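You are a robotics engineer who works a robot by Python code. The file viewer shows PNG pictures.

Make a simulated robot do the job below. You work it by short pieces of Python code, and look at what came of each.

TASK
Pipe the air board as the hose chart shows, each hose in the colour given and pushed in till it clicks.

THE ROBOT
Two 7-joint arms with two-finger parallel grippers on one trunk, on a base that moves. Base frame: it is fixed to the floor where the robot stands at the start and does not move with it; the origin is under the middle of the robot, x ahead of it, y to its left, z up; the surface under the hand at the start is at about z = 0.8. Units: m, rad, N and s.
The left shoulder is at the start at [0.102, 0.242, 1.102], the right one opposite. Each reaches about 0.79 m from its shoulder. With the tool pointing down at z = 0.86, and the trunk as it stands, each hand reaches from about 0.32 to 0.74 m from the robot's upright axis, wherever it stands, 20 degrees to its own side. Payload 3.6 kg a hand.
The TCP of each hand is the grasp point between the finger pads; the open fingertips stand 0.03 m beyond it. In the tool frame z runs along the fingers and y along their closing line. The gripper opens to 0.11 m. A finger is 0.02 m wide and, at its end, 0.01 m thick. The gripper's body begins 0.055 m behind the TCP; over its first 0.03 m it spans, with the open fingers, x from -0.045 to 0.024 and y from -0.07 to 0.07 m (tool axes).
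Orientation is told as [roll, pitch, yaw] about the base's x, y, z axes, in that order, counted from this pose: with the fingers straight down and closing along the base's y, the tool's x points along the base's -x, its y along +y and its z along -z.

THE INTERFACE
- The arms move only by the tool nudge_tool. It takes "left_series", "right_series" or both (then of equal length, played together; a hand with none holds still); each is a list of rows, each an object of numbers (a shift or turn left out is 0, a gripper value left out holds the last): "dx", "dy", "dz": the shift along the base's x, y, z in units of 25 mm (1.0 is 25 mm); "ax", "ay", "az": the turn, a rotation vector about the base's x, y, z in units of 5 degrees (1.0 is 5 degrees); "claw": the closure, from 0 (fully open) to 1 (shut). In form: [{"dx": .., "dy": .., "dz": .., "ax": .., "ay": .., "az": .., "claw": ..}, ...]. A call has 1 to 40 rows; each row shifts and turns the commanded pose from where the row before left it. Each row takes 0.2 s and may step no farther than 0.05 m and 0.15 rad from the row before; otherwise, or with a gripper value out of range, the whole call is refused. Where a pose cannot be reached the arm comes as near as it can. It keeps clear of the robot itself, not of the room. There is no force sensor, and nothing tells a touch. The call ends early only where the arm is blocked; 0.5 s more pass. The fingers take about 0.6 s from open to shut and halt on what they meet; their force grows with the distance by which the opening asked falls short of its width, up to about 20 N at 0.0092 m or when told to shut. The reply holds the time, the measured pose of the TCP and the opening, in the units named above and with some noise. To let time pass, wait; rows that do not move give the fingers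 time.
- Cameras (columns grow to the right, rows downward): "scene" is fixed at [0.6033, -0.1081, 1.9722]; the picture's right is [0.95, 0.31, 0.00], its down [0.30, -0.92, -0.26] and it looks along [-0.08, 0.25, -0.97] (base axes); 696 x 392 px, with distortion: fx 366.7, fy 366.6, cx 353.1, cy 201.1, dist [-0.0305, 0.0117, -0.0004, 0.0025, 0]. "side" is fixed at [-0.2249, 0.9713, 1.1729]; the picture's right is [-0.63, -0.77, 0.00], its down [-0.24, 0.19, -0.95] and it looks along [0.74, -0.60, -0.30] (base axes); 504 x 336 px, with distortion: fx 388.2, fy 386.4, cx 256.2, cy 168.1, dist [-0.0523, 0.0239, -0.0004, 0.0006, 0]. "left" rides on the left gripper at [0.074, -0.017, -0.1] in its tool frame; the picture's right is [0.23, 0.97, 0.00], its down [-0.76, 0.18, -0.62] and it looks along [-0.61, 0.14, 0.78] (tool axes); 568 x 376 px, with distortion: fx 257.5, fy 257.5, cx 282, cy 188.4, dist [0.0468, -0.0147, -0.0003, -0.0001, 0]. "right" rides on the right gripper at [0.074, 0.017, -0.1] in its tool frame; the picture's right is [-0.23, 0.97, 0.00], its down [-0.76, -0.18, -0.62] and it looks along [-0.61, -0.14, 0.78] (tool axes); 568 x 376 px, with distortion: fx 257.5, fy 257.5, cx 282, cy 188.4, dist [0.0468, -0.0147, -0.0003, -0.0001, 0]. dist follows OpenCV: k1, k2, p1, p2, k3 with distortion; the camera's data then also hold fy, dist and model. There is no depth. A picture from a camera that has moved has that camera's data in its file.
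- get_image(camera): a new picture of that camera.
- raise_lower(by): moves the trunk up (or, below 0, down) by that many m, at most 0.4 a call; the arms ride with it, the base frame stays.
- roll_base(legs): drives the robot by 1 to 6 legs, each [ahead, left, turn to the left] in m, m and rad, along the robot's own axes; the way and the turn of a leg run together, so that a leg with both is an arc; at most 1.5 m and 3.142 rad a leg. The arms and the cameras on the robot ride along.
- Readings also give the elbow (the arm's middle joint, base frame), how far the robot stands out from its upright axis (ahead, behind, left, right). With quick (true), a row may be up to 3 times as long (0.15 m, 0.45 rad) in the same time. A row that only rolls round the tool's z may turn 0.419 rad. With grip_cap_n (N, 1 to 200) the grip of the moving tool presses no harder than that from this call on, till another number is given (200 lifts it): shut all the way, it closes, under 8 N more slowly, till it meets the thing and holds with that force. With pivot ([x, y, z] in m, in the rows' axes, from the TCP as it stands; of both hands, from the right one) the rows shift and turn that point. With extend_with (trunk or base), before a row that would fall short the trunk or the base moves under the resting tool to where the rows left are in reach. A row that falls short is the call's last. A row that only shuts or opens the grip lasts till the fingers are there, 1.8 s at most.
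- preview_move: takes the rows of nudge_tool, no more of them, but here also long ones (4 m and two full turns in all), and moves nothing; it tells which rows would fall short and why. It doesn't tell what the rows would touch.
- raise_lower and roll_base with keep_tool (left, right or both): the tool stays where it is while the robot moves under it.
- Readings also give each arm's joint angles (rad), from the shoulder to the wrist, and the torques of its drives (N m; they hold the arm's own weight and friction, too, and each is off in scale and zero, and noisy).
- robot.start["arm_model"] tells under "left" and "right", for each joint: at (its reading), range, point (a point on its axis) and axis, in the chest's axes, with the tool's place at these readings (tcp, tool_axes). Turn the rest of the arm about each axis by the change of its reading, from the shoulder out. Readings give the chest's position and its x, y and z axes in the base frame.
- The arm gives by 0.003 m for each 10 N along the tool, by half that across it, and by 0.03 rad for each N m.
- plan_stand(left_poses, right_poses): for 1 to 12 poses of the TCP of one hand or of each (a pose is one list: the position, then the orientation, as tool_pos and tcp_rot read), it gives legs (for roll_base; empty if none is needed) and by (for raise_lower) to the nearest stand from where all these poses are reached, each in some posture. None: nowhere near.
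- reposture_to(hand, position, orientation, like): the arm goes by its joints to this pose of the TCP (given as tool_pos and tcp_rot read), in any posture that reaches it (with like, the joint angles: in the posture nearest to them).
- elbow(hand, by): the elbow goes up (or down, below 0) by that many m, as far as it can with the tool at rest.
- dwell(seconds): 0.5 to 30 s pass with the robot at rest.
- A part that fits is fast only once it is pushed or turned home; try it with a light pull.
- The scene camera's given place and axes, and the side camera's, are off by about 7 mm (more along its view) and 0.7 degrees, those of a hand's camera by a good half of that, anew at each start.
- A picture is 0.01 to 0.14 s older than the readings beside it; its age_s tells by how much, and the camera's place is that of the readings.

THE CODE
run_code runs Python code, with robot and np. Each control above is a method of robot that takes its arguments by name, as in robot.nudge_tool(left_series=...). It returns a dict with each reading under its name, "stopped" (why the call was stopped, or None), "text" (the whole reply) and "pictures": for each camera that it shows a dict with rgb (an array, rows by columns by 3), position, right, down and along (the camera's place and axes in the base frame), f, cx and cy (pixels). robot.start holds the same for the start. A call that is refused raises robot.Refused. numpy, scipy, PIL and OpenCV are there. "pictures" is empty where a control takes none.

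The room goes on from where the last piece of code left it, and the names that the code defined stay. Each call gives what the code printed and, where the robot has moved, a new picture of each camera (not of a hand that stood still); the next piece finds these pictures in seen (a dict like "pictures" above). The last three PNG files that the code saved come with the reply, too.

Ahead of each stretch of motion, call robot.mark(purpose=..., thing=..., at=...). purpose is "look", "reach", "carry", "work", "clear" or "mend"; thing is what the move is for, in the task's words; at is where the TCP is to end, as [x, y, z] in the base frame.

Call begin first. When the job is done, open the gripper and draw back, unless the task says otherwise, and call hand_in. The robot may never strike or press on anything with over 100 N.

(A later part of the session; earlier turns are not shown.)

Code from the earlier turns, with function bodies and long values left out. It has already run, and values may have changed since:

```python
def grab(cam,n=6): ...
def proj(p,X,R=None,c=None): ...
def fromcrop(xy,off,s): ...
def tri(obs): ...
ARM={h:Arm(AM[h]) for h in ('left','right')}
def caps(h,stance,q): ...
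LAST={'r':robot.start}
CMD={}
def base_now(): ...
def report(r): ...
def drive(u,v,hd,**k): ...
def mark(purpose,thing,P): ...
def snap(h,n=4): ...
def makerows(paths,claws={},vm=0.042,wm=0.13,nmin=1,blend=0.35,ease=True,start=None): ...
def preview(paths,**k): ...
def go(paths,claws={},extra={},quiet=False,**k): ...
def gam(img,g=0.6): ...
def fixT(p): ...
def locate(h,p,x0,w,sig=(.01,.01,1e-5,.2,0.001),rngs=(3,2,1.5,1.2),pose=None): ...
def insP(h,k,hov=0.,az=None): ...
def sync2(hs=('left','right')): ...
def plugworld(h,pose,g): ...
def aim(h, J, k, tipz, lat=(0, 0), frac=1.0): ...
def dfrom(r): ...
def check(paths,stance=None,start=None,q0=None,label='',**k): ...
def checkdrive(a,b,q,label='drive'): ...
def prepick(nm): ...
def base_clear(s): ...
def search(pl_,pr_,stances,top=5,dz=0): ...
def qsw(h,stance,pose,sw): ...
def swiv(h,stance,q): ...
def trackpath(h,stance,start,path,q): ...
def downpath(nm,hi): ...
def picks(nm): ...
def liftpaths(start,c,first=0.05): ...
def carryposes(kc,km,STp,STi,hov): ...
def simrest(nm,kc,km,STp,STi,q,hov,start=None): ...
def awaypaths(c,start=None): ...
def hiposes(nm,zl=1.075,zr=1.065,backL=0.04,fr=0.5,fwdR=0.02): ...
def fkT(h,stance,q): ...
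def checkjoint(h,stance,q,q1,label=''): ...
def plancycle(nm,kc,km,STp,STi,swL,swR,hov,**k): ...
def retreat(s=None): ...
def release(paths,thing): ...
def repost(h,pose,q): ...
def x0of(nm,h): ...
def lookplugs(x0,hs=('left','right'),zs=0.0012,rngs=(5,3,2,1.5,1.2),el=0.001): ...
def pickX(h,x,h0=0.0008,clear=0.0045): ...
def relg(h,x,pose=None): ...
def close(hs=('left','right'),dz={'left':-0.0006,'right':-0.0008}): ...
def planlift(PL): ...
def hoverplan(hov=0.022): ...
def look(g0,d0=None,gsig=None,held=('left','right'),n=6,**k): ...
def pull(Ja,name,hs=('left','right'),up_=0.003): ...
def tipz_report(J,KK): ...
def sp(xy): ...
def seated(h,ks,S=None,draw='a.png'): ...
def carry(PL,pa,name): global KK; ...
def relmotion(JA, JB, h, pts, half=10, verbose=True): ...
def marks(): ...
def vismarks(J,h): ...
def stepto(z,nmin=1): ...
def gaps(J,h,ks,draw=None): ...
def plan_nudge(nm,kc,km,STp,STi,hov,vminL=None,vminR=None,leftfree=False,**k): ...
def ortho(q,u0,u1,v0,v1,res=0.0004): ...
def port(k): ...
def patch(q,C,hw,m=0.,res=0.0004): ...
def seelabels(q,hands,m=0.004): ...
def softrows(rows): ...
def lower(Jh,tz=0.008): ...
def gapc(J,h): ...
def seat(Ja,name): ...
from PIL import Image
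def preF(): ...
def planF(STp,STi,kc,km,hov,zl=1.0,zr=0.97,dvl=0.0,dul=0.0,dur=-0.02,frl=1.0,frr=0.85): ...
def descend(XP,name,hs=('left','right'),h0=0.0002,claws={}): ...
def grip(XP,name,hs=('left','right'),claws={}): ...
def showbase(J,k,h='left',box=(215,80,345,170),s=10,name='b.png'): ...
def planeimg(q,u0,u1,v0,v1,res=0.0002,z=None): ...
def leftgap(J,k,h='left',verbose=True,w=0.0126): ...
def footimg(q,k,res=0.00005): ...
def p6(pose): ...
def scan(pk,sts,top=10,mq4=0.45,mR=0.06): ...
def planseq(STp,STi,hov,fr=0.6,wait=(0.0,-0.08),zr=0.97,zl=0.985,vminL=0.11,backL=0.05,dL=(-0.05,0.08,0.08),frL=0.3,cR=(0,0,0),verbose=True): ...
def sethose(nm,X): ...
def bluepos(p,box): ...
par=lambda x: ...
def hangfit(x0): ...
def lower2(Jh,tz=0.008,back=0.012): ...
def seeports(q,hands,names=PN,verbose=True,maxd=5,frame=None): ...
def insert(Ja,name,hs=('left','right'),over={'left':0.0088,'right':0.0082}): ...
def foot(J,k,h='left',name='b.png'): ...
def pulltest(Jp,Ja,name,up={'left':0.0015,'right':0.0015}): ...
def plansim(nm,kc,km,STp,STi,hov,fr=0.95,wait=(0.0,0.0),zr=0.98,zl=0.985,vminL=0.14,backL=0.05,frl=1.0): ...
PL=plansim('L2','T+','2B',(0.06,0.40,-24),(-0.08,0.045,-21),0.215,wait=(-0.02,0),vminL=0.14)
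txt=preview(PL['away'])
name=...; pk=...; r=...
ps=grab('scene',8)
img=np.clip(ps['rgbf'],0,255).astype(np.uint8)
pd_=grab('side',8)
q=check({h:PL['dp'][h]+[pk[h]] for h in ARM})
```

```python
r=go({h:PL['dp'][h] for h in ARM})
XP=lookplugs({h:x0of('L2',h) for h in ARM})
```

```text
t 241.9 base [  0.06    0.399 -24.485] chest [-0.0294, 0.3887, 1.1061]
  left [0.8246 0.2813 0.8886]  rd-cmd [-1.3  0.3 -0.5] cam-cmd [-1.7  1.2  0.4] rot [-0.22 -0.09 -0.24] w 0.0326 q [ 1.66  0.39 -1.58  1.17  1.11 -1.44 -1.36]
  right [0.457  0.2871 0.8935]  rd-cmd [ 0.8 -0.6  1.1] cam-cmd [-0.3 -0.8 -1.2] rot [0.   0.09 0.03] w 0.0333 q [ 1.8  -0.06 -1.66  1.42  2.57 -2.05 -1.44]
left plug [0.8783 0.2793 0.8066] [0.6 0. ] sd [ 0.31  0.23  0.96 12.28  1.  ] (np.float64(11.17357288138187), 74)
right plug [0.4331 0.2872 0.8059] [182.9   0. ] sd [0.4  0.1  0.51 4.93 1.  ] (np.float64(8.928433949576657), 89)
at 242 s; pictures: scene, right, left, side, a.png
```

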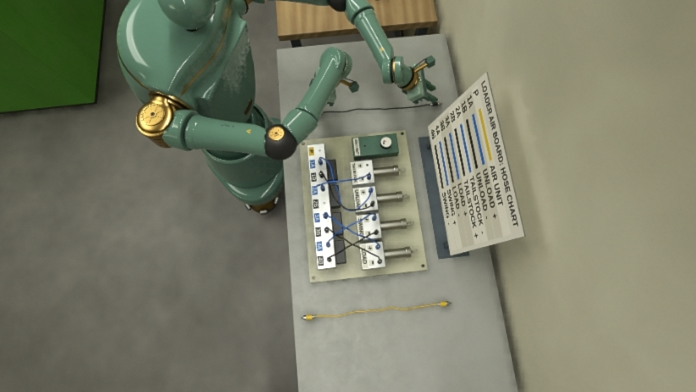

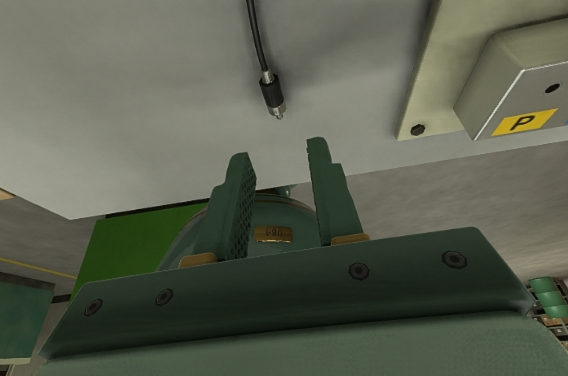

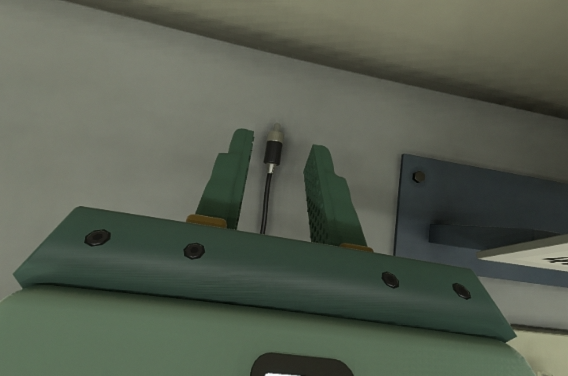

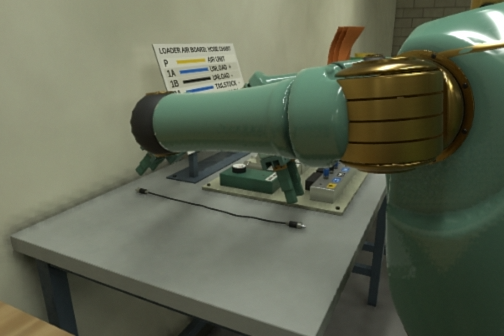

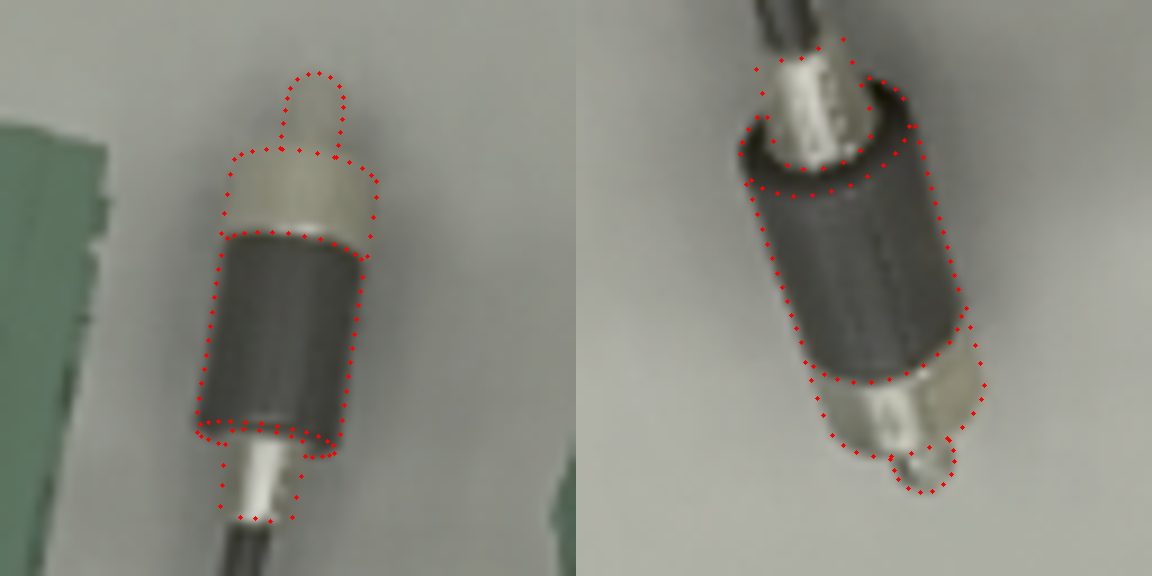

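```python
XP['right'][2]-=0.0006
XP2,ok=grip(XP,name)
if ok:
    XC={}
    for h in ARM:
        XC[h],im=locate(h,snap(h,4),XP2[h],LAST['r'][h+'_grip_width'],sig=(.002,.002,.002,.03,.02),rngs=(3,2,1.5,1.2)); gg=relg(h,XC[h]); print('  closed a,n,y',(gg[:3]*1000).round(2),np.degrees(gg[3:]).round(1))
    PL['STi']=(-0.095,0.048,-21); pa=planlift(PL)
```

```text
t 243.9 base [  0.06    0.399 -24.485] chest [-0.0294, 0.3887, 1.1061]
  left [0.8449 0.2808 0.829 ]  rd-cmd [-0.7  1.8  0.5] cam-cmd [-0.2  2.3  1.1] rot [-0.19  0.23 -0.41] w 0.0326 q [ 1.57  0.29 -1.6   0.91  1.01 -1.25 -1.44]
  right [0.4563 0.2882 0.8311]  rd-cmd [-1.  -0.2  0.6] cam-cmd [-0.3 -0.8  0.4] rot [-0.06  0.1  -0.17] w 0.033 q [ 1.66 -0.08 -1.69  1.37  2.4  -2.   -1.5 ]
left plug [0.8774 0.2783 0.8056] [0.4 0. ] sd [0.37 0.25 1.21 9.21 1.  ] (np.float64(7.419214353886907), 70)
  in-hand a,n,y [-0.48 -0.25  0.93] [0.  0.2]
right plug [0.4335 0.2864 0.8052] [182.8   0. ] sd [0.49 0.13 0.36 5.97 0.99] (np.float64(6.798976185750497), 61)
  in-hand a,n,y [0.22 0.72 0.85] [ 0.  -0.2]
t 244.7 base [  0.06    0.399 -24.485] chest [-0.0297, 0.3885, 1.1061]
  left [0.8464 0.2803 0.8295]  rd-cmd [0.8 1.4 1.6] cam-cmd [0.8 2.6 1.6] rot [-0.13  0.24  0.19] w 0.0125 q [ 1.57  0.28 -1.6   0.9   1.01 -1.25 -1.43]
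  right [0.456  0.2879 0.8311]  rd-cmd [-1.2 -0.5  1.4] cam-cmd [-0.1 -0.2  1.2] rot [-0.01  0.25 -0.1 ] w 0.013 q [ 1.66 -0.08 -1.69  1.37  2.4  -2.   -1.5 ]
left plug [0.8761 0.2793 0.8075] [-0.5  0.3] sd [ 0.31  0.49  0.92 17.7  18.3 ] (np.float64(2.462017003431741), 36)
  closed a,n,y [-1.73  2.17 -0.34] [0.3 1.1]
right plug [0.4344 0.2868 0.8054] [183.3  -0.1] sd [ 1.01  0.29  0.69  9.95 11.76] (np.float64(3.2534217219599237), 32)
  closed a,n,y [-0.72  1.73  0.37] [-0.1  0.4]
lift 18 rows; arms,chart,archL,archR,torso,mL,mR [0.038 0.031 0.234 0.055 0.06  0.336 0.316] at [ 0  0  0  0 16 17  0] end [0.159 0.225 0.395 0.142 0.06  0.336 0.487]
drive [0.159 0.155 0.079 0.041 0.06  0.336 0.487]
ins 7 rows; arms,chart,archL,archR,torso,mL,mR [0.159 0.122 0.034 0.026 0.061 0.36  0.476] at [6 6 5 5 0 0 1] end [0.159 0.122 0.036 0.028 0.091 0.561 0.484]
ins sw [72, -105] [ 1.34  0.9  -1.11  1.29  2.3  -1.3  -0.68] [ 1.59  0.08 -1.94  1.88  0.5  -1.7  -0.79]
18 rows every row is in reach
at 245 s; pictures: scene, right, left, side, a.png
```

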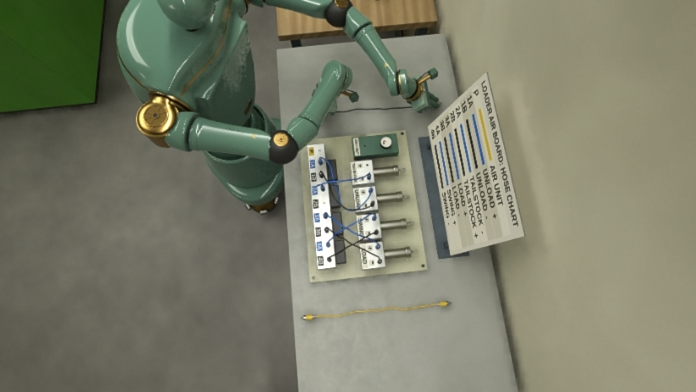

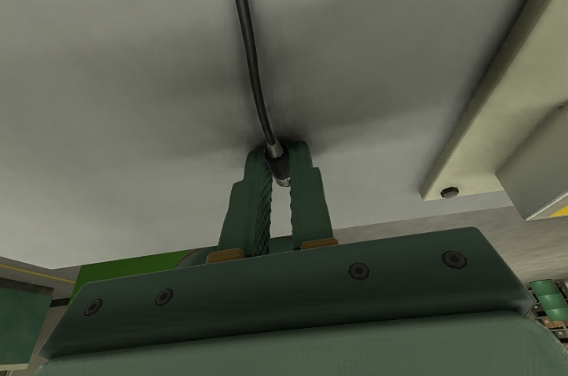

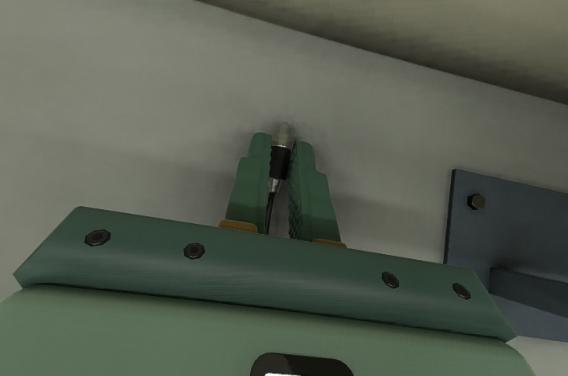

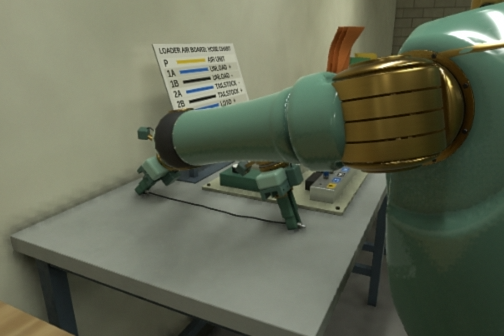

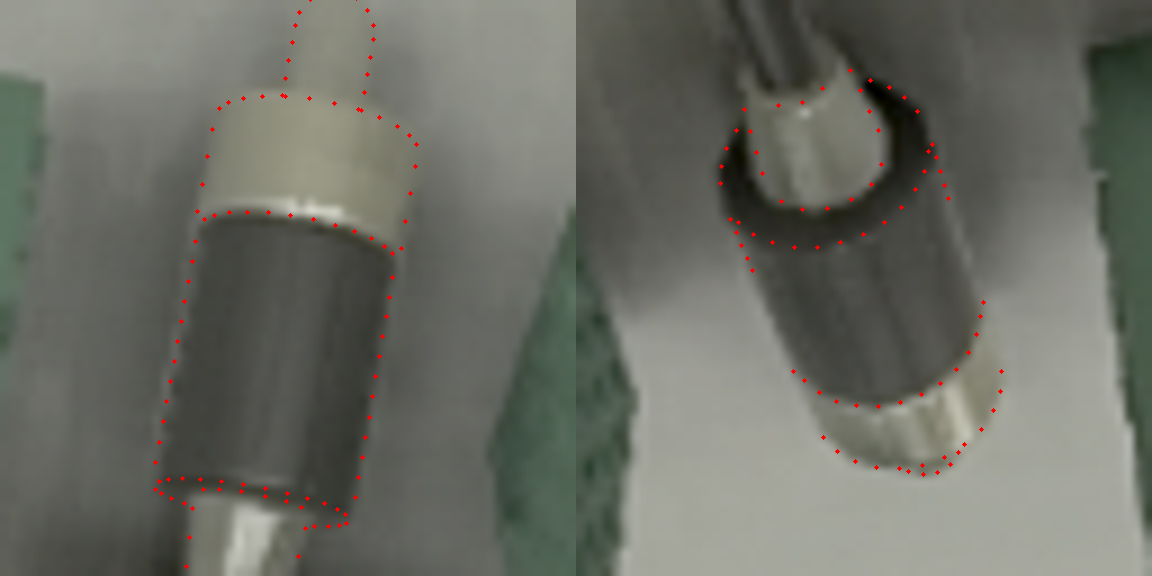

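```python
G0b={'left':np.array([-0.0005,0.0,0.0001,0.02,0.014]),'right':np.array([0.0,0.0005,0.0,0.02,0.008])}
KK={'left':PL['kc'],'right':PL['km']}; mark('carry',name,insP('right',KK['right'])[0])
r=go(pa)
assert not r['stopped'] and min(r[h+'_grip_width'] for h in ARM)>0.011
drive(*PL['STi']); sync2(); hoverplan()
Jh=look(G0b,rngs=(4,3,2,1.5,1.2,1.2))
```

```text
t 248.9 base [  0.06    0.399 -24.485] chest [-0.0305, 0.3897, 1.1071]
  left [0.7515 0.395  1.0915]  rd-cmd [1.1 0.2 0.8] cam-cmd [2.  1.7 2.2] rot [ 0.37  0.1  -0.19] w 0.0124 q [ 1.81  0.86 -1.14  1.22  2.53 -1.74 -0.26]
  right [0.5657 0.2694 1.0807]  rd-cmd [-1.3 -0.3 -1.4] cam-cmd [-1.7 -1.6 -1.8] rot [-0.05  0.15  0.21] w 0.013 q [ 1.95  0.15 -1.54  2.04  1.08 -1.83 -1.  ]
t 251.6 base [ -0.099   0.04  -20.761] chest [-0.0227, 0.0008, 1.1077]
  left [0.5936 0.0769 1.0921]  rd-cmd [-0.9 -2.  -1.3] cam-cmd [ 0.2  0.  -2.2] rot [0.03 0.04 0.  ] w 0.0124 q [ 1.8   0.87 -1.13  1.22  2.53 -1.74 -0.26]
  right [ 0.4154 -0.0608  1.0825]  rd-cmd [-0.6 -0.6  1.4] cam-cmd [0. 0. 0.] rot [0. 0. 0.] w 0.013 q [ 1.95  0.15 -1.54  2.04  1.08 -1.83 -1.  ]
 6 rows; arms,chart,archL,archR,torso,mL,mR [0.159 0.129 0.033 0.026 0.062 0.356 0.473] at [5 5 3 4 0 0 5] end [0.159 0.129 0.034 0.026 0.09  0.532 0.473]
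6 rows every row is in reach
left tip [0.5948 0.0561 1.0499] sd [0.65 0.49 0.37] axis [ 0.017  0.005 -1.   ] | g a,n,y [-0.97 -0.4  -0.06] pitch,yaw [0.3 1. ] sd [0.18 0.55 0.15] [0.5 0.4]
right tip [ 0.4403 -0.0605  1.0465] sd [0.55 0.7  0.42] axis [-0.038 -0.014 -0.999] | g a,n,y [0.75 0.27 0.  ] pitch,yaw [2.  0.7] sd [0.31 0.25 0.13] [0.7 0.5]
  left d [ 0.3  1.2 -0.7  0.2  0.2  0.1] ports ['lS-', 'lL+', 'lL-'] rms 0.06
  right d [-0.1  0.3 -1.1 -1.4 -0.1  1.7] ports ['AIR', 'lS+', 'lS-', 'lL+', 'nL+', 'nA1', 'nA2'] rms 0.04
  edges {('left', 'left'): 42, ('left', 'right'): 40, ('right', 'left'): 69, ('right', 'right'): 30} cost 19.6
left tip - port [  0.13  -6.56 206.5 ] gap 216.27 gap if centred 218.45
right tip - port [ -4.74  -9.93 203.1 ] gap 212.85 gap if centred 203.7
at 252 s; pictures: scene, right, left, side, a.png
```

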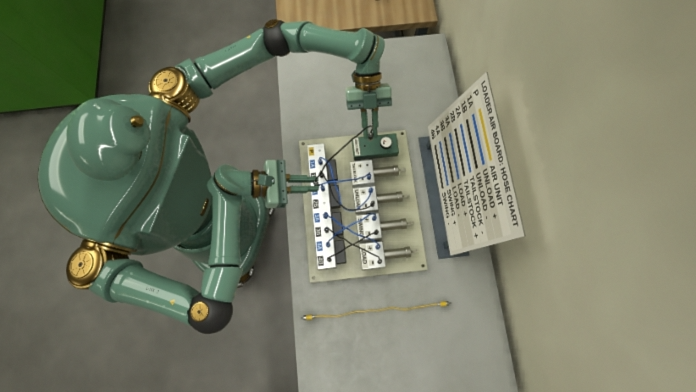

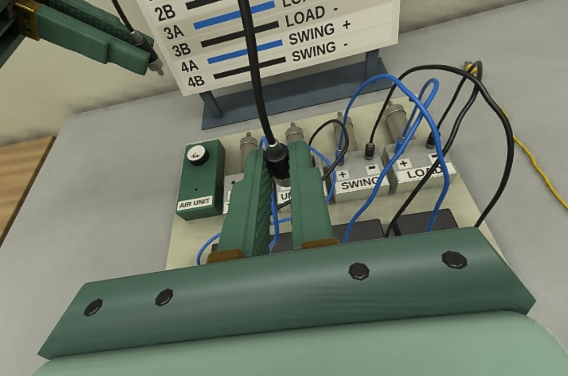

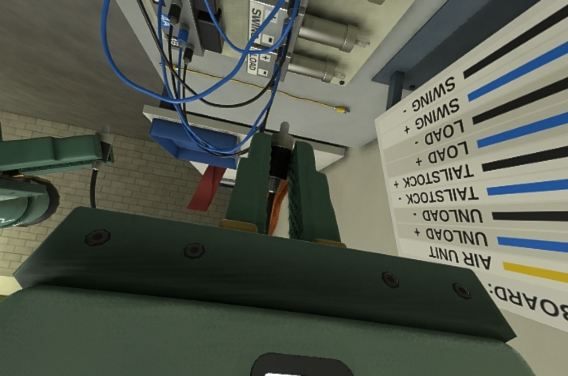

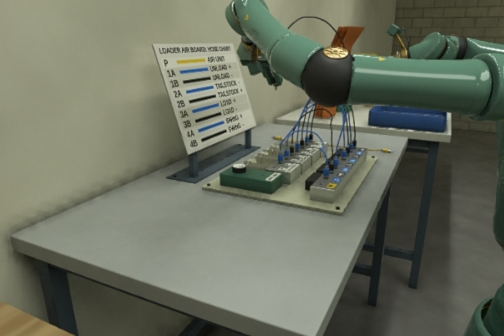

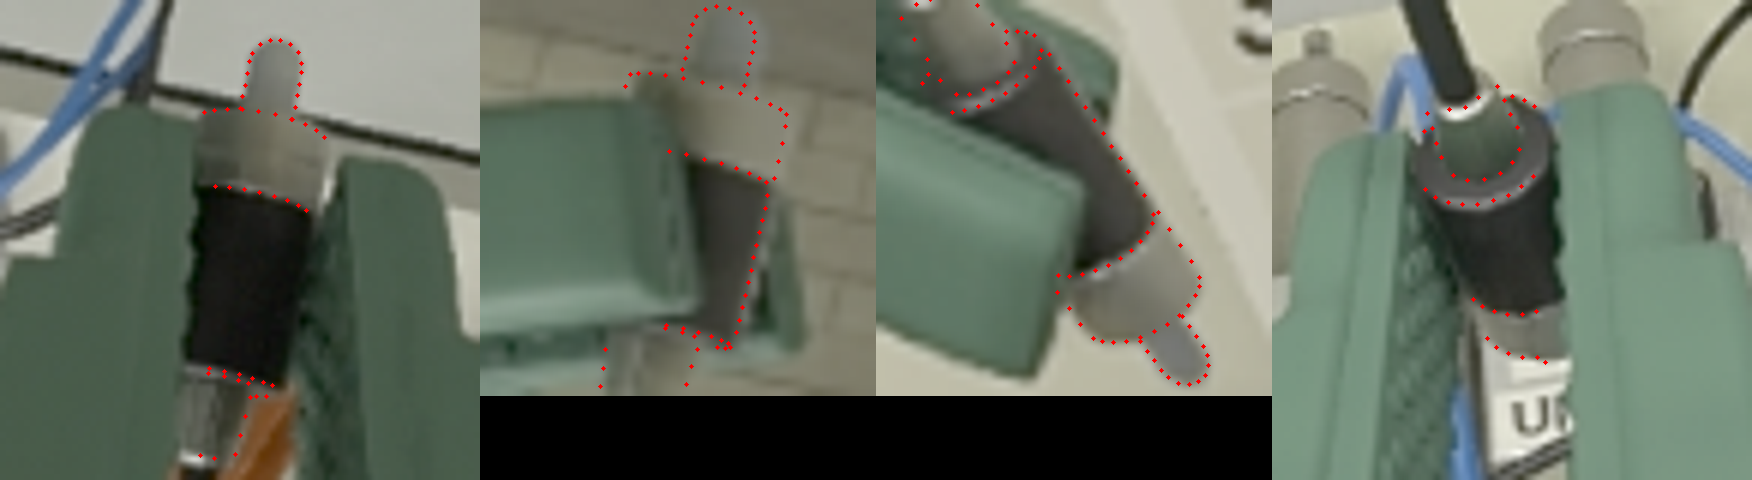

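```python
ps['cam']='scene'; qs2=fixT(ps); ql=Jh['Q']['left']
sc=np.array([(258,445),(235,447),(212,455),(203,456),(225,441),(270,425),(320,414),(380,409),(450,403),(520,393),(580,374),(620,355),(637,343)])
scu=np.array([fromcrop(p,(290,130),8) for p in sc])
lp=np.array([(103,1),(102,25),(106,55),(120,78),(145,95),(175,101),(205,94),(232,73),(250,45),(268,25),(290,5)],float)
from scipy.interpolate import splprep,splev
tck,_=splprep(scu[3:].T,s=0.5,k=2); cand=np.array(splev(np.linspace(0,1,200),tck)).T
tck2,_=splprep(scu[:4].T,s=0.2,k=2); cand2=np.array(splev(np.linspace(0,1,60),tck2)).T
ARCH7=[]
for i,u in enumerate(lp):
    best=None
    for c_ in (np.vstack([cand2,cand])):
        X=tri([(qs2,c_),(ql,u)]); e=np.linalg.norm(proj(qs2,X)[0]-c_)+np.linalg.norm(proj(ql,X)[0]-u)
        if 0.86<X[2]<1.08 and (best is None or e<best[0]): best=(e,X)
    print(u,round(best[0],2),best[1].round(3)); ARCH7.append(best[1])
Image.fromarray(np.clip(Jh['S']['left']['rgb'],0,255).astype(np.uint8)[0:200,60:340]).resize((1400,1000),Image.LANCZOS).save('b.png')
```

```text
[103.   1.] 0.02 [ 0.432 -0.028  0.949]
[102.  25.] 0.08 [ 0.433 -0.034  0.967]
[106.  55.] 0.05 [ 0.438 -0.04   0.99 ]
[120.  78.] 0.04 [ 0.453 -0.039  1.007]
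[145.  95.] 0.08 [ 0.476 -0.04   1.017]
[175. 101.] 0.28 [ 0.502 -0.039  1.017]
[205.  94.] 0.11 [ 0.527 -0.035  1.005]
[232.  73.] 0.04 [ 0.548 -0.026  0.983]
[250.  45.] 0.26 [ 0.56  -0.016  0.959]
[268.  25.] 0.12 [ 0.573 -0.007  0.943]
[290.   5.] 0.19 [0.588 0.003 0.928]
at 252 s; pictures: b.png
```

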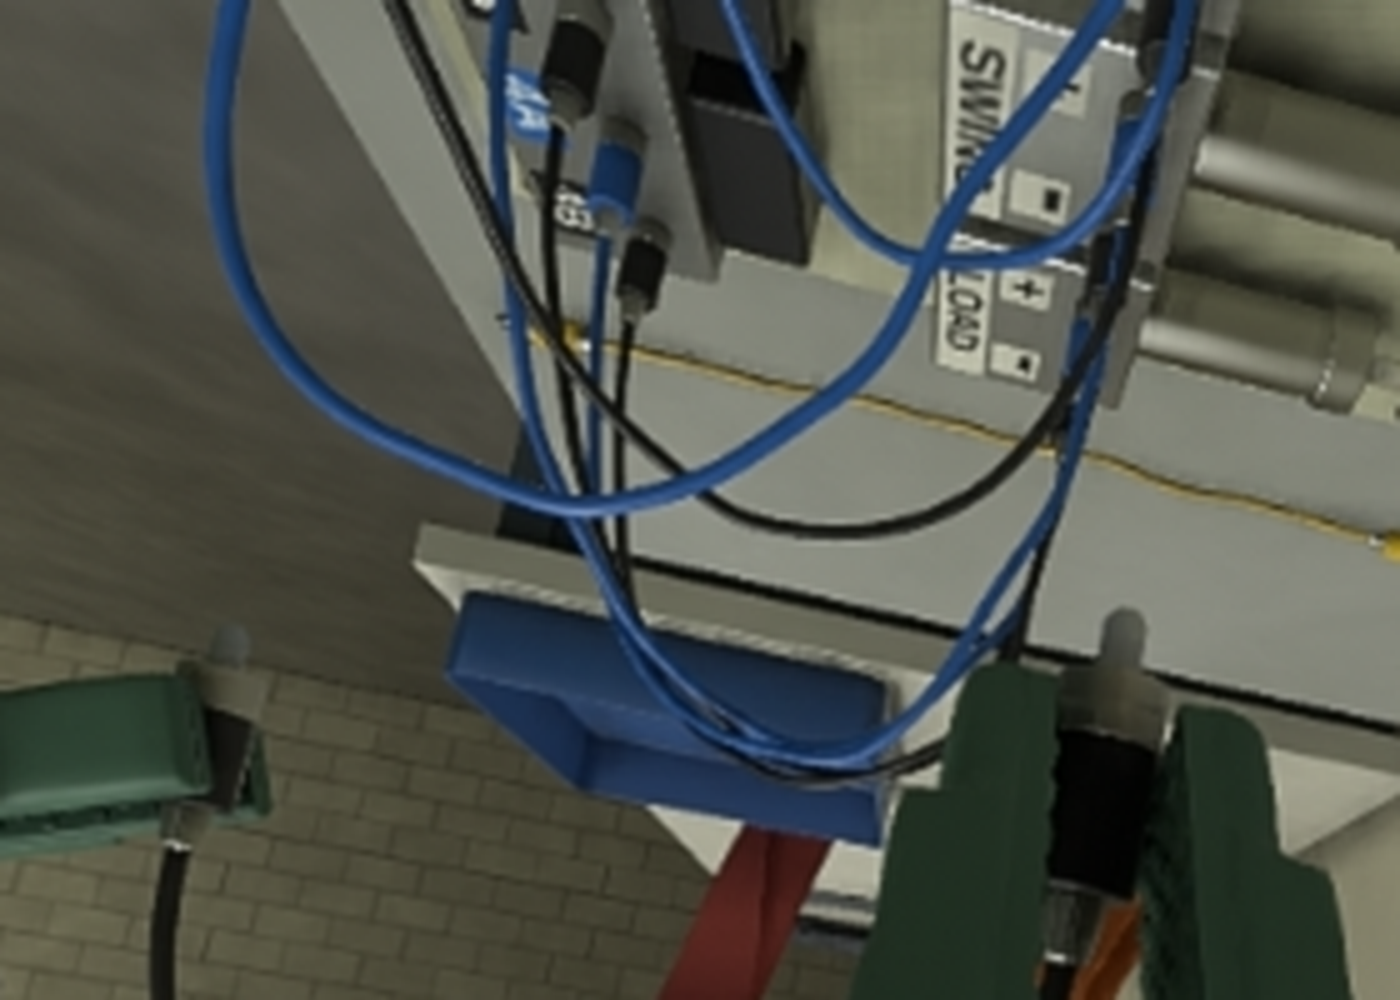

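```python
def lower3(Jh,offs,tz=0.008):
    pa={h:[aim(h,Jh,KK[h],tz+z,l if h=='right' else (0,0)) for z,l in offs]+[aim(h,Jh,KK[h],tz)] for h in ARM}
    rows,poses=makerows(pa,vm=0.032); print(np.array([plugworld('right',p,Jh['g']['right'])[0] for p in poses['right']]).round(3))
    r=robot.nudge_tool(**{h+'_series':softrows(rows[h]) for h in rows})
    for h in rows: CMD[h]=poses[h][-1]
    report(r); J=look(Jh['g'],d0={h:0.5*(Jh['d'][h]+dfrom(r)[h]) for h in ARM},gsig={h:np.array([0.001,0.0007,0.0002,0.02,0.008]) for h in ARM}); J['r']=r; return J
Ja=lower3(Jh,[(0.16,(-0.016,-0.017)),(0.075,(-0.013,-0.014)),(0.025,(-0.003,-0.003))])
```

```text
[[ 0.437 -0.063  1.044]
 [ 0.43  -0.067  1.018]
 [ 0.43  -0.067  0.989]
 [ 0.431 -0.066  0.961]
 [ 0.434 -0.063  0.932]
 [ 0.439 -0.058  0.904]
 [ 0.443 -0.053  0.876]
 [ 0.445 -0.051  0.862]]
t 254.8 base [ -0.098   0.041 -20.761] chest [-0.0238, 0.0011, 1.1061]
  left [0.5926 0.0832 0.8936]  rd-cmd [-2.  -1.4  0.5] cam-cmd [ 0.4 -0.8  3.4] rot [0.1  0.12 0.  ] w 0.0124 q [ 1.38  0.91 -1.11  1.27  2.34 -1.37 -0.64]
  right [ 0.4178 -0.0506  0.8858]  rd-cmd [-1.4  0.5  0.1] cam-cmd [ 0.3  2.3 -0.7] rot [-0.22  0.33  0.2 ] w 0.013 q [ 1.61  0.07 -1.92  1.89  0.52 -1.73 -0.78]
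left tip [0.5939 0.0627 0.8518] sd [0.15 0.24 0.09] axis [-0.006  0.006 -1.   ] | g a,n,y [-0.76 -1.01 -0.02] pitch,yaw [0.6 1. ] sd [0.11 0.27 0.1 ] [0.5 0.3]
right tip [ 0.4451 -0.0495  0.8516] sd [0.27 0.23 0.17] axis [ 0.011 -0.001 -1.   ] | g a,n,y [0.49 0.52 0.04] pitch,yaw [1.1 0.6] sd [0.18 0.15 0.11] [0.5 0.4]
  left d [-0.2  1.7 -0.1  0.3  4.2 -0.5] ports ['AIR', 'T+', 'lT+', 'lT-', 'nT+', 'nT-'] rms 0.05
  right d [-0.   1.4 -1.  -3.8  5.8  2.9] ports ['P', 'T+', 'lP', 'l1A', 'l1B', 'l3A', 'l3B', 'lT-', 'lU-', 'lS+', 'lS-', 'lL+', 'lL-', 'nS-', 'nL-'] rms 0.13
  edges {('left', 'left'): 44, ('left', 'right'): 64, ('right', 'left'): 57, ('right', 'right'): 31} cost 31.0
left tip - port [-0.72  0.06  8.38] gap 18.15 gap if centred 18.12
right tip - port [0.03 1.06 8.17] gap 17.94 gap if centred 18.16
at 255 s; pictures: scene, right, left, side, a.png
```

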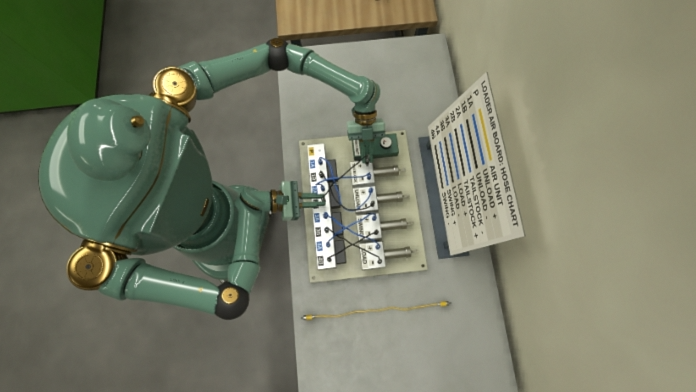

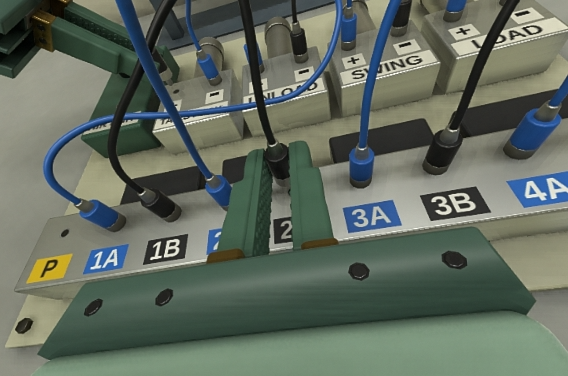

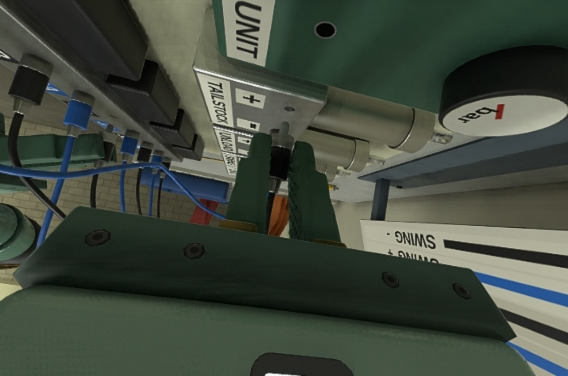

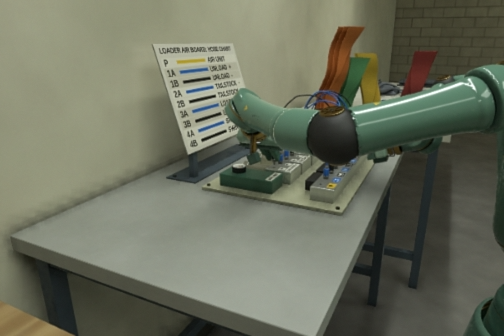

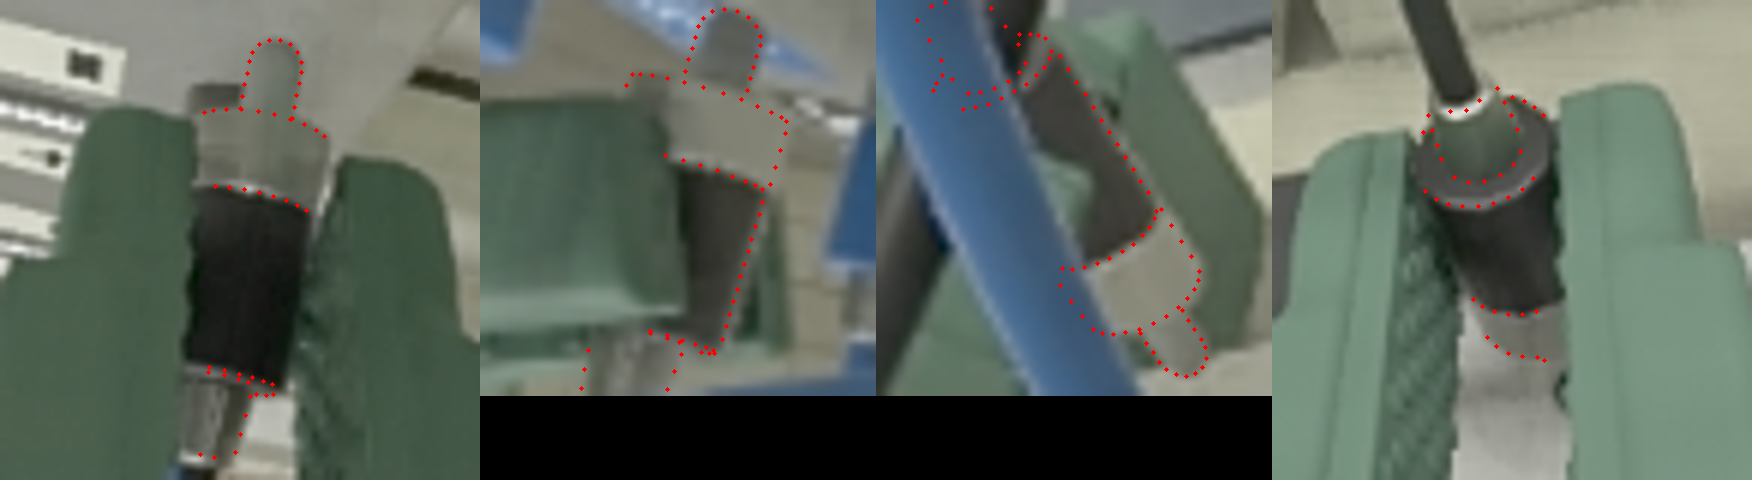

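```python
LAT={'left':(0,0),'right':(0,-0.0001)}; LATP={'left':(0.0005,0.0005),'right':(0.0003,-0.0002)}
SKIP={('right','left')}
Jp,ok=insert(Ja,name); print([round(gapc(Jp,h),2) for h in ARM])
if ok: foot(Jp,'T+')
```

```text
left entry: lag mm 1.5 force [-1.9  0.6  5.1]
right entry: lag mm 1.1 force [-0.2 -0.3  4.6]
t 257.7 base [ -0.098   0.041 -20.761] chest [-0.0261, 0.0013, 1.1079]
  left [0.5927 0.0844 0.875 ]  rd-cmd [-2.9 -0.9  9. ] cam-cmd [-2.   0.6  9.8] rot [-0.93 -0.38  0.02] w 0.0124 q [ 1.32  0.89 -1.08  1.24  2.34 -1.33 -0.72]
  right [ 0.4183 -0.0517  0.8684]  rd-cmd [-1.4  0.8  8.5] cam-cmd [-1.3  1.   7.5] rot [-0.13 -1.    0.37] w 0.013 q [ 1.58  0.07 -1.96  1.84  0.45 -1.69 -0.76]
left tip [0.5948 0.0633 0.834 ] sd [0.38 0.9  0.31] axis [ 0.009 -0.011 -1.   ] | g a,n,y [-0.9  -0.99  0.07] pitch,yaw [1.  1.1] sd [0.19 0.46 0.19] [1.3 0.5]
right tip [ 0.4444 -0.051   0.8344] sd [0.38 0.3  0.24] axis [ 0.008  0.001 -1.   ] | g a,n,y [0.29 0.54 0.16] pitch,yaw [2.  0.6] sd [0.25 0.19 0.15] [0.7 0.5]
  left d [ -1.1   2.3   8.6 -16.7  -2.6   2.6] ports ['AIR', 'nT+', 'nT-'] rms 0.07
  right d [ -1.4   1.3   7.2  -3.1 -17.8   5.8] ports ['P', 'l1A', 'l1B', 'l3A', 'l3B', 'lS+', 'lS-', 'lL+', 'nT-', 'nS-', 'nA2'] rms 0.06
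  edges {('left', 'left'): 18, ('left', 'right'): 36, ('right', 'right'): 26} cost 12.3
left tip - port [ 0.11  0.64 -9.37] gap 0.39 gap if centred 0.17
right tip - port [-0.71 -0.41 -8.99] gap 0.77 gap if centred -0.34
left force on hand [-0.  -0.1 15.7]
right force on hand [-3.1 -0.5 18.8]
[np.float64(0.39), np.float64(-0.34)]
['nT+', 'nT-', 'AIR'] rms 0.03 d [-0.1  0.2  0.1  0.1 -1.8 -0.1] | plug [0.02 0.02 0.18 3.37 2.13] sd 0.15 (np.float64(3.421814086975497), 13)
foot z mm -0.3
at 258 s; pictures: scene, right, left, side, a.png, b.png
```

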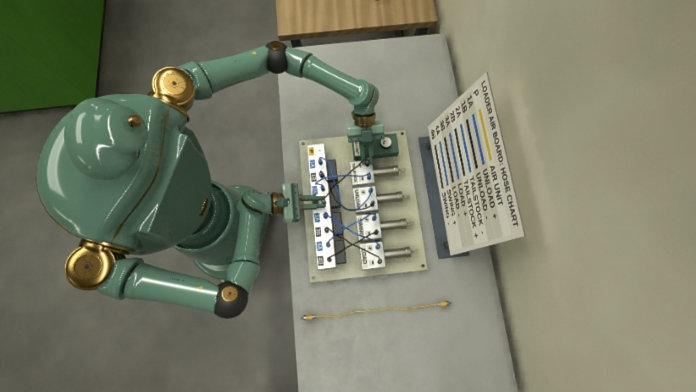

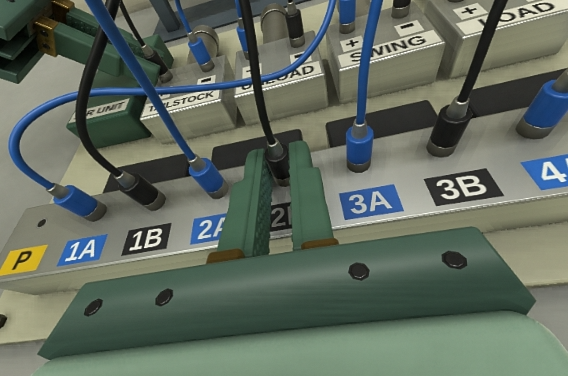

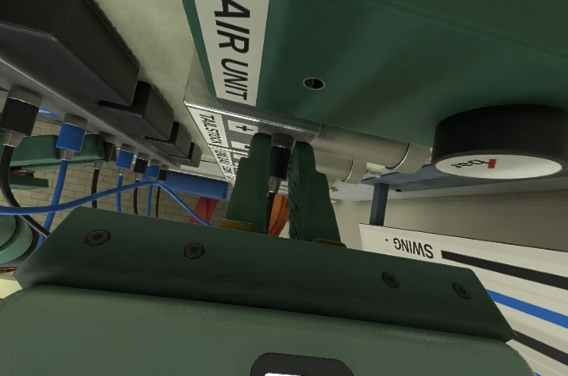

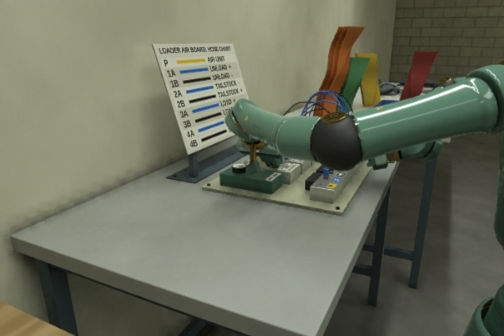

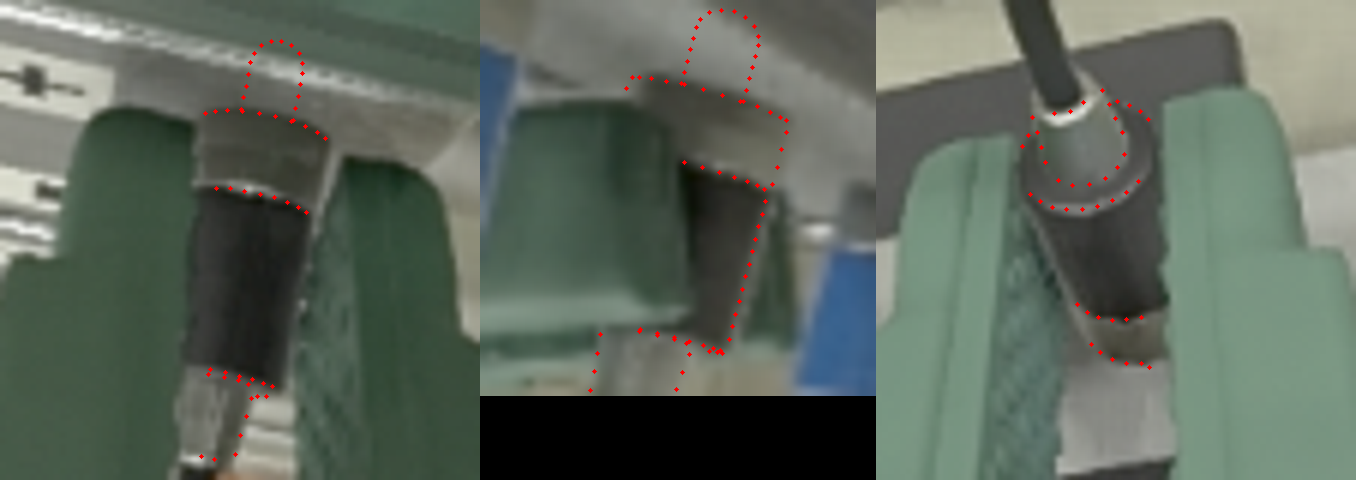

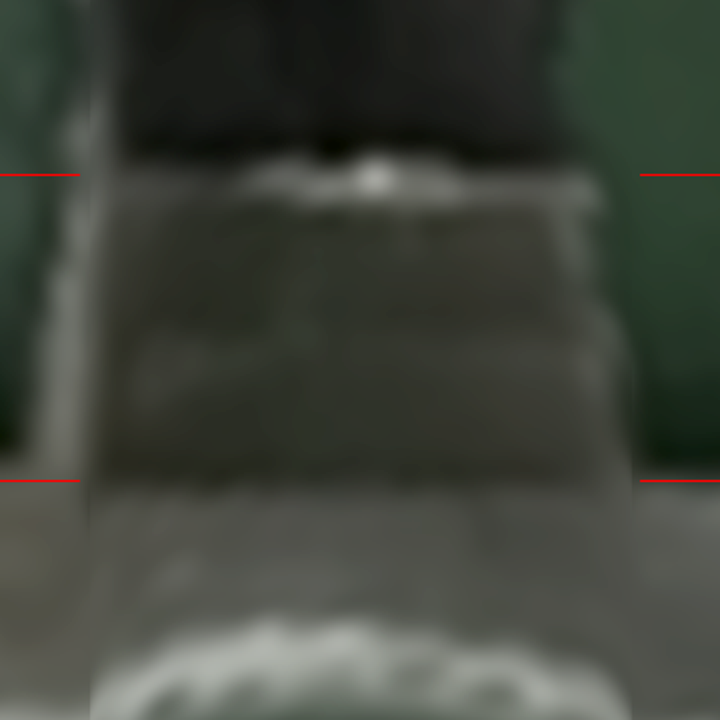

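```python
gaps(Jp,'left',['1B','2A','2B','3A','3B','4A'],draw=None)
Image.fromarray(gam(np.clip(Jp['S']['left']['rgbf'],0,255).astype(np.uint8)[70:200,0:190],0.65)).resize((1520,1040),Image.LANCZOS).save('d.png')
Jq=pulltest(Jp,Ja,name,up={'left':0.0015,'right':0.0018})
gaps(Jq,'left',['1B','2A','2B','3A','3B','4A'],draw=None); gaps(Jq,'right',['1A','1B','2A','3A','3B','4A','T+','T-','U-','S+'],draw=None)
import shutil; shutil.copy('d.png','a.png')
```

```text
left 1B gap mm 1.16 +- 0.06 52
  left 2A gap mm 0.57 +- 0.08 51
  left 2B gap mm 0.85 +- 0.1 30
  left 3A gap mm 0.51 +- 0.11 53
  left 3B gap mm 0.71 +- 0.1 56
  left 4A gap mm -0.02 +- 0.21 37
t 258.3 base [ -0.098   0.041 -20.761] chest [-0.0241, 0.002, 1.1075]
  left [0.5931 0.0839 0.8753]  rd-cmd [-2.1 -0.9 -0.8] cam-cmd [-0.8 -1.   0.2] rot [-0.34  0.14 -0.21] w 0.0124 q [ 1.33  0.89 -1.09  1.25  2.33 -1.34 -0.7 ]
  right [ 0.4194 -0.0523  0.869 ]  rd-cmd [-0.1 -0.  -0.7] cam-cmd [-0.5  2.  -2.9] rot [-0.06  0.17  0.33] w 0.013 q [ 1.59  0.07 -1.95  1.86  0.48 -1.7  -0.77]
left tip [0.5937 0.0604 0.8345] sd [1.   1.67 0.9 ] axis [ 0.008  0.011 -1.   ] | g a,n,y [-0.83 -0.89  0.05] pitch,yaw [1.5 1.2] sd [0.19 0.46 0.19] [1.3 0.5]
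right tip [ 0.4441 -0.051   0.8345] sd [0.44 0.3  0.56] axis [-0.016  0.001 -1.   ] | g a,n,y [0.19 0.6  0.21] pitch,yaw [2.3 0.6] sd [0.57 0.4  0.16] [0.7 0.5]
  left d [-1.5 -0.9 -0.8 -3.5  1.5 -2.1] ports [] rms 
  right d [-0.5  1.1 -2.1 -2.2  0.8  5.5] ports ['P', 'l1A', 'l1B', 'l3A', 'l3B', 'lS+', 'lS-', 'nS-', 'nA2'] rms 0.04
  edges {('left', 'left'): 26, ('left', 'right'): 43, ('right', 'right'): 31} cost 11.7
left tip - port [-0.98 -2.23 -8.96] gap 0.8 gap if centred 1.51
right tip - port [-0.97 -0.47 -8.87] gap 0.89 gap if centred -0.32
left force on hand [-1.8 -2.   0.7]
right force on hand [ 2.7  3.4 -1.4]
right 18 patches rms 0.23 rot mrad [ 0.8 18.  -0.3] collar moved mm [0.15 0.03 0.01]
Traceback (most recent call last):
  File "code153", line 15, in foot
    z,q=leftgap(J,k,h); im=footimg(q,k); pr=im[:,150:210].astype(float).mean((1,2)); g=np.gradient(gaussian_filter(pr,3)); j=200+np.argmax(g[200:280]); print('foot z mm',round((0.012-j*0.00005)*1000,2))
        ~~~~~~~^^^^^^^
  File "code112", line 7, in leftgap
    o=least_squares(lambda d:np.r_[(proj(camT(p,h,dpose(pose,d)),X)-U).ravel()/0.12,d/np.array([.002]*3+[.005]*3)],d,x_scale=0.001,loss='soft_l1'); d=o.x
  File "code112", line 7, in <lambda>
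    o=least_squares(lambda d:np.r_[(proj(camT(p,h,dpose(pose,d)),X)-U).ravel()/0.12,d/np.array([.002]*3+[.005]*3)],d,x_scale=0.001,loss='soft_l1'); d=o.x
                                    ~~~~^^^^^^^^^^^^^^^^^^^^^^^^^^^
  File "code3", line 10, in proj
    X=np.atleast_2d(X); Y=(X-c)@R
                           ~^~
ValueError: operands could not be broadcast together with shapes (1,0) (3,)
at 258 s; pictures: scene, side, d.png, b.png
```

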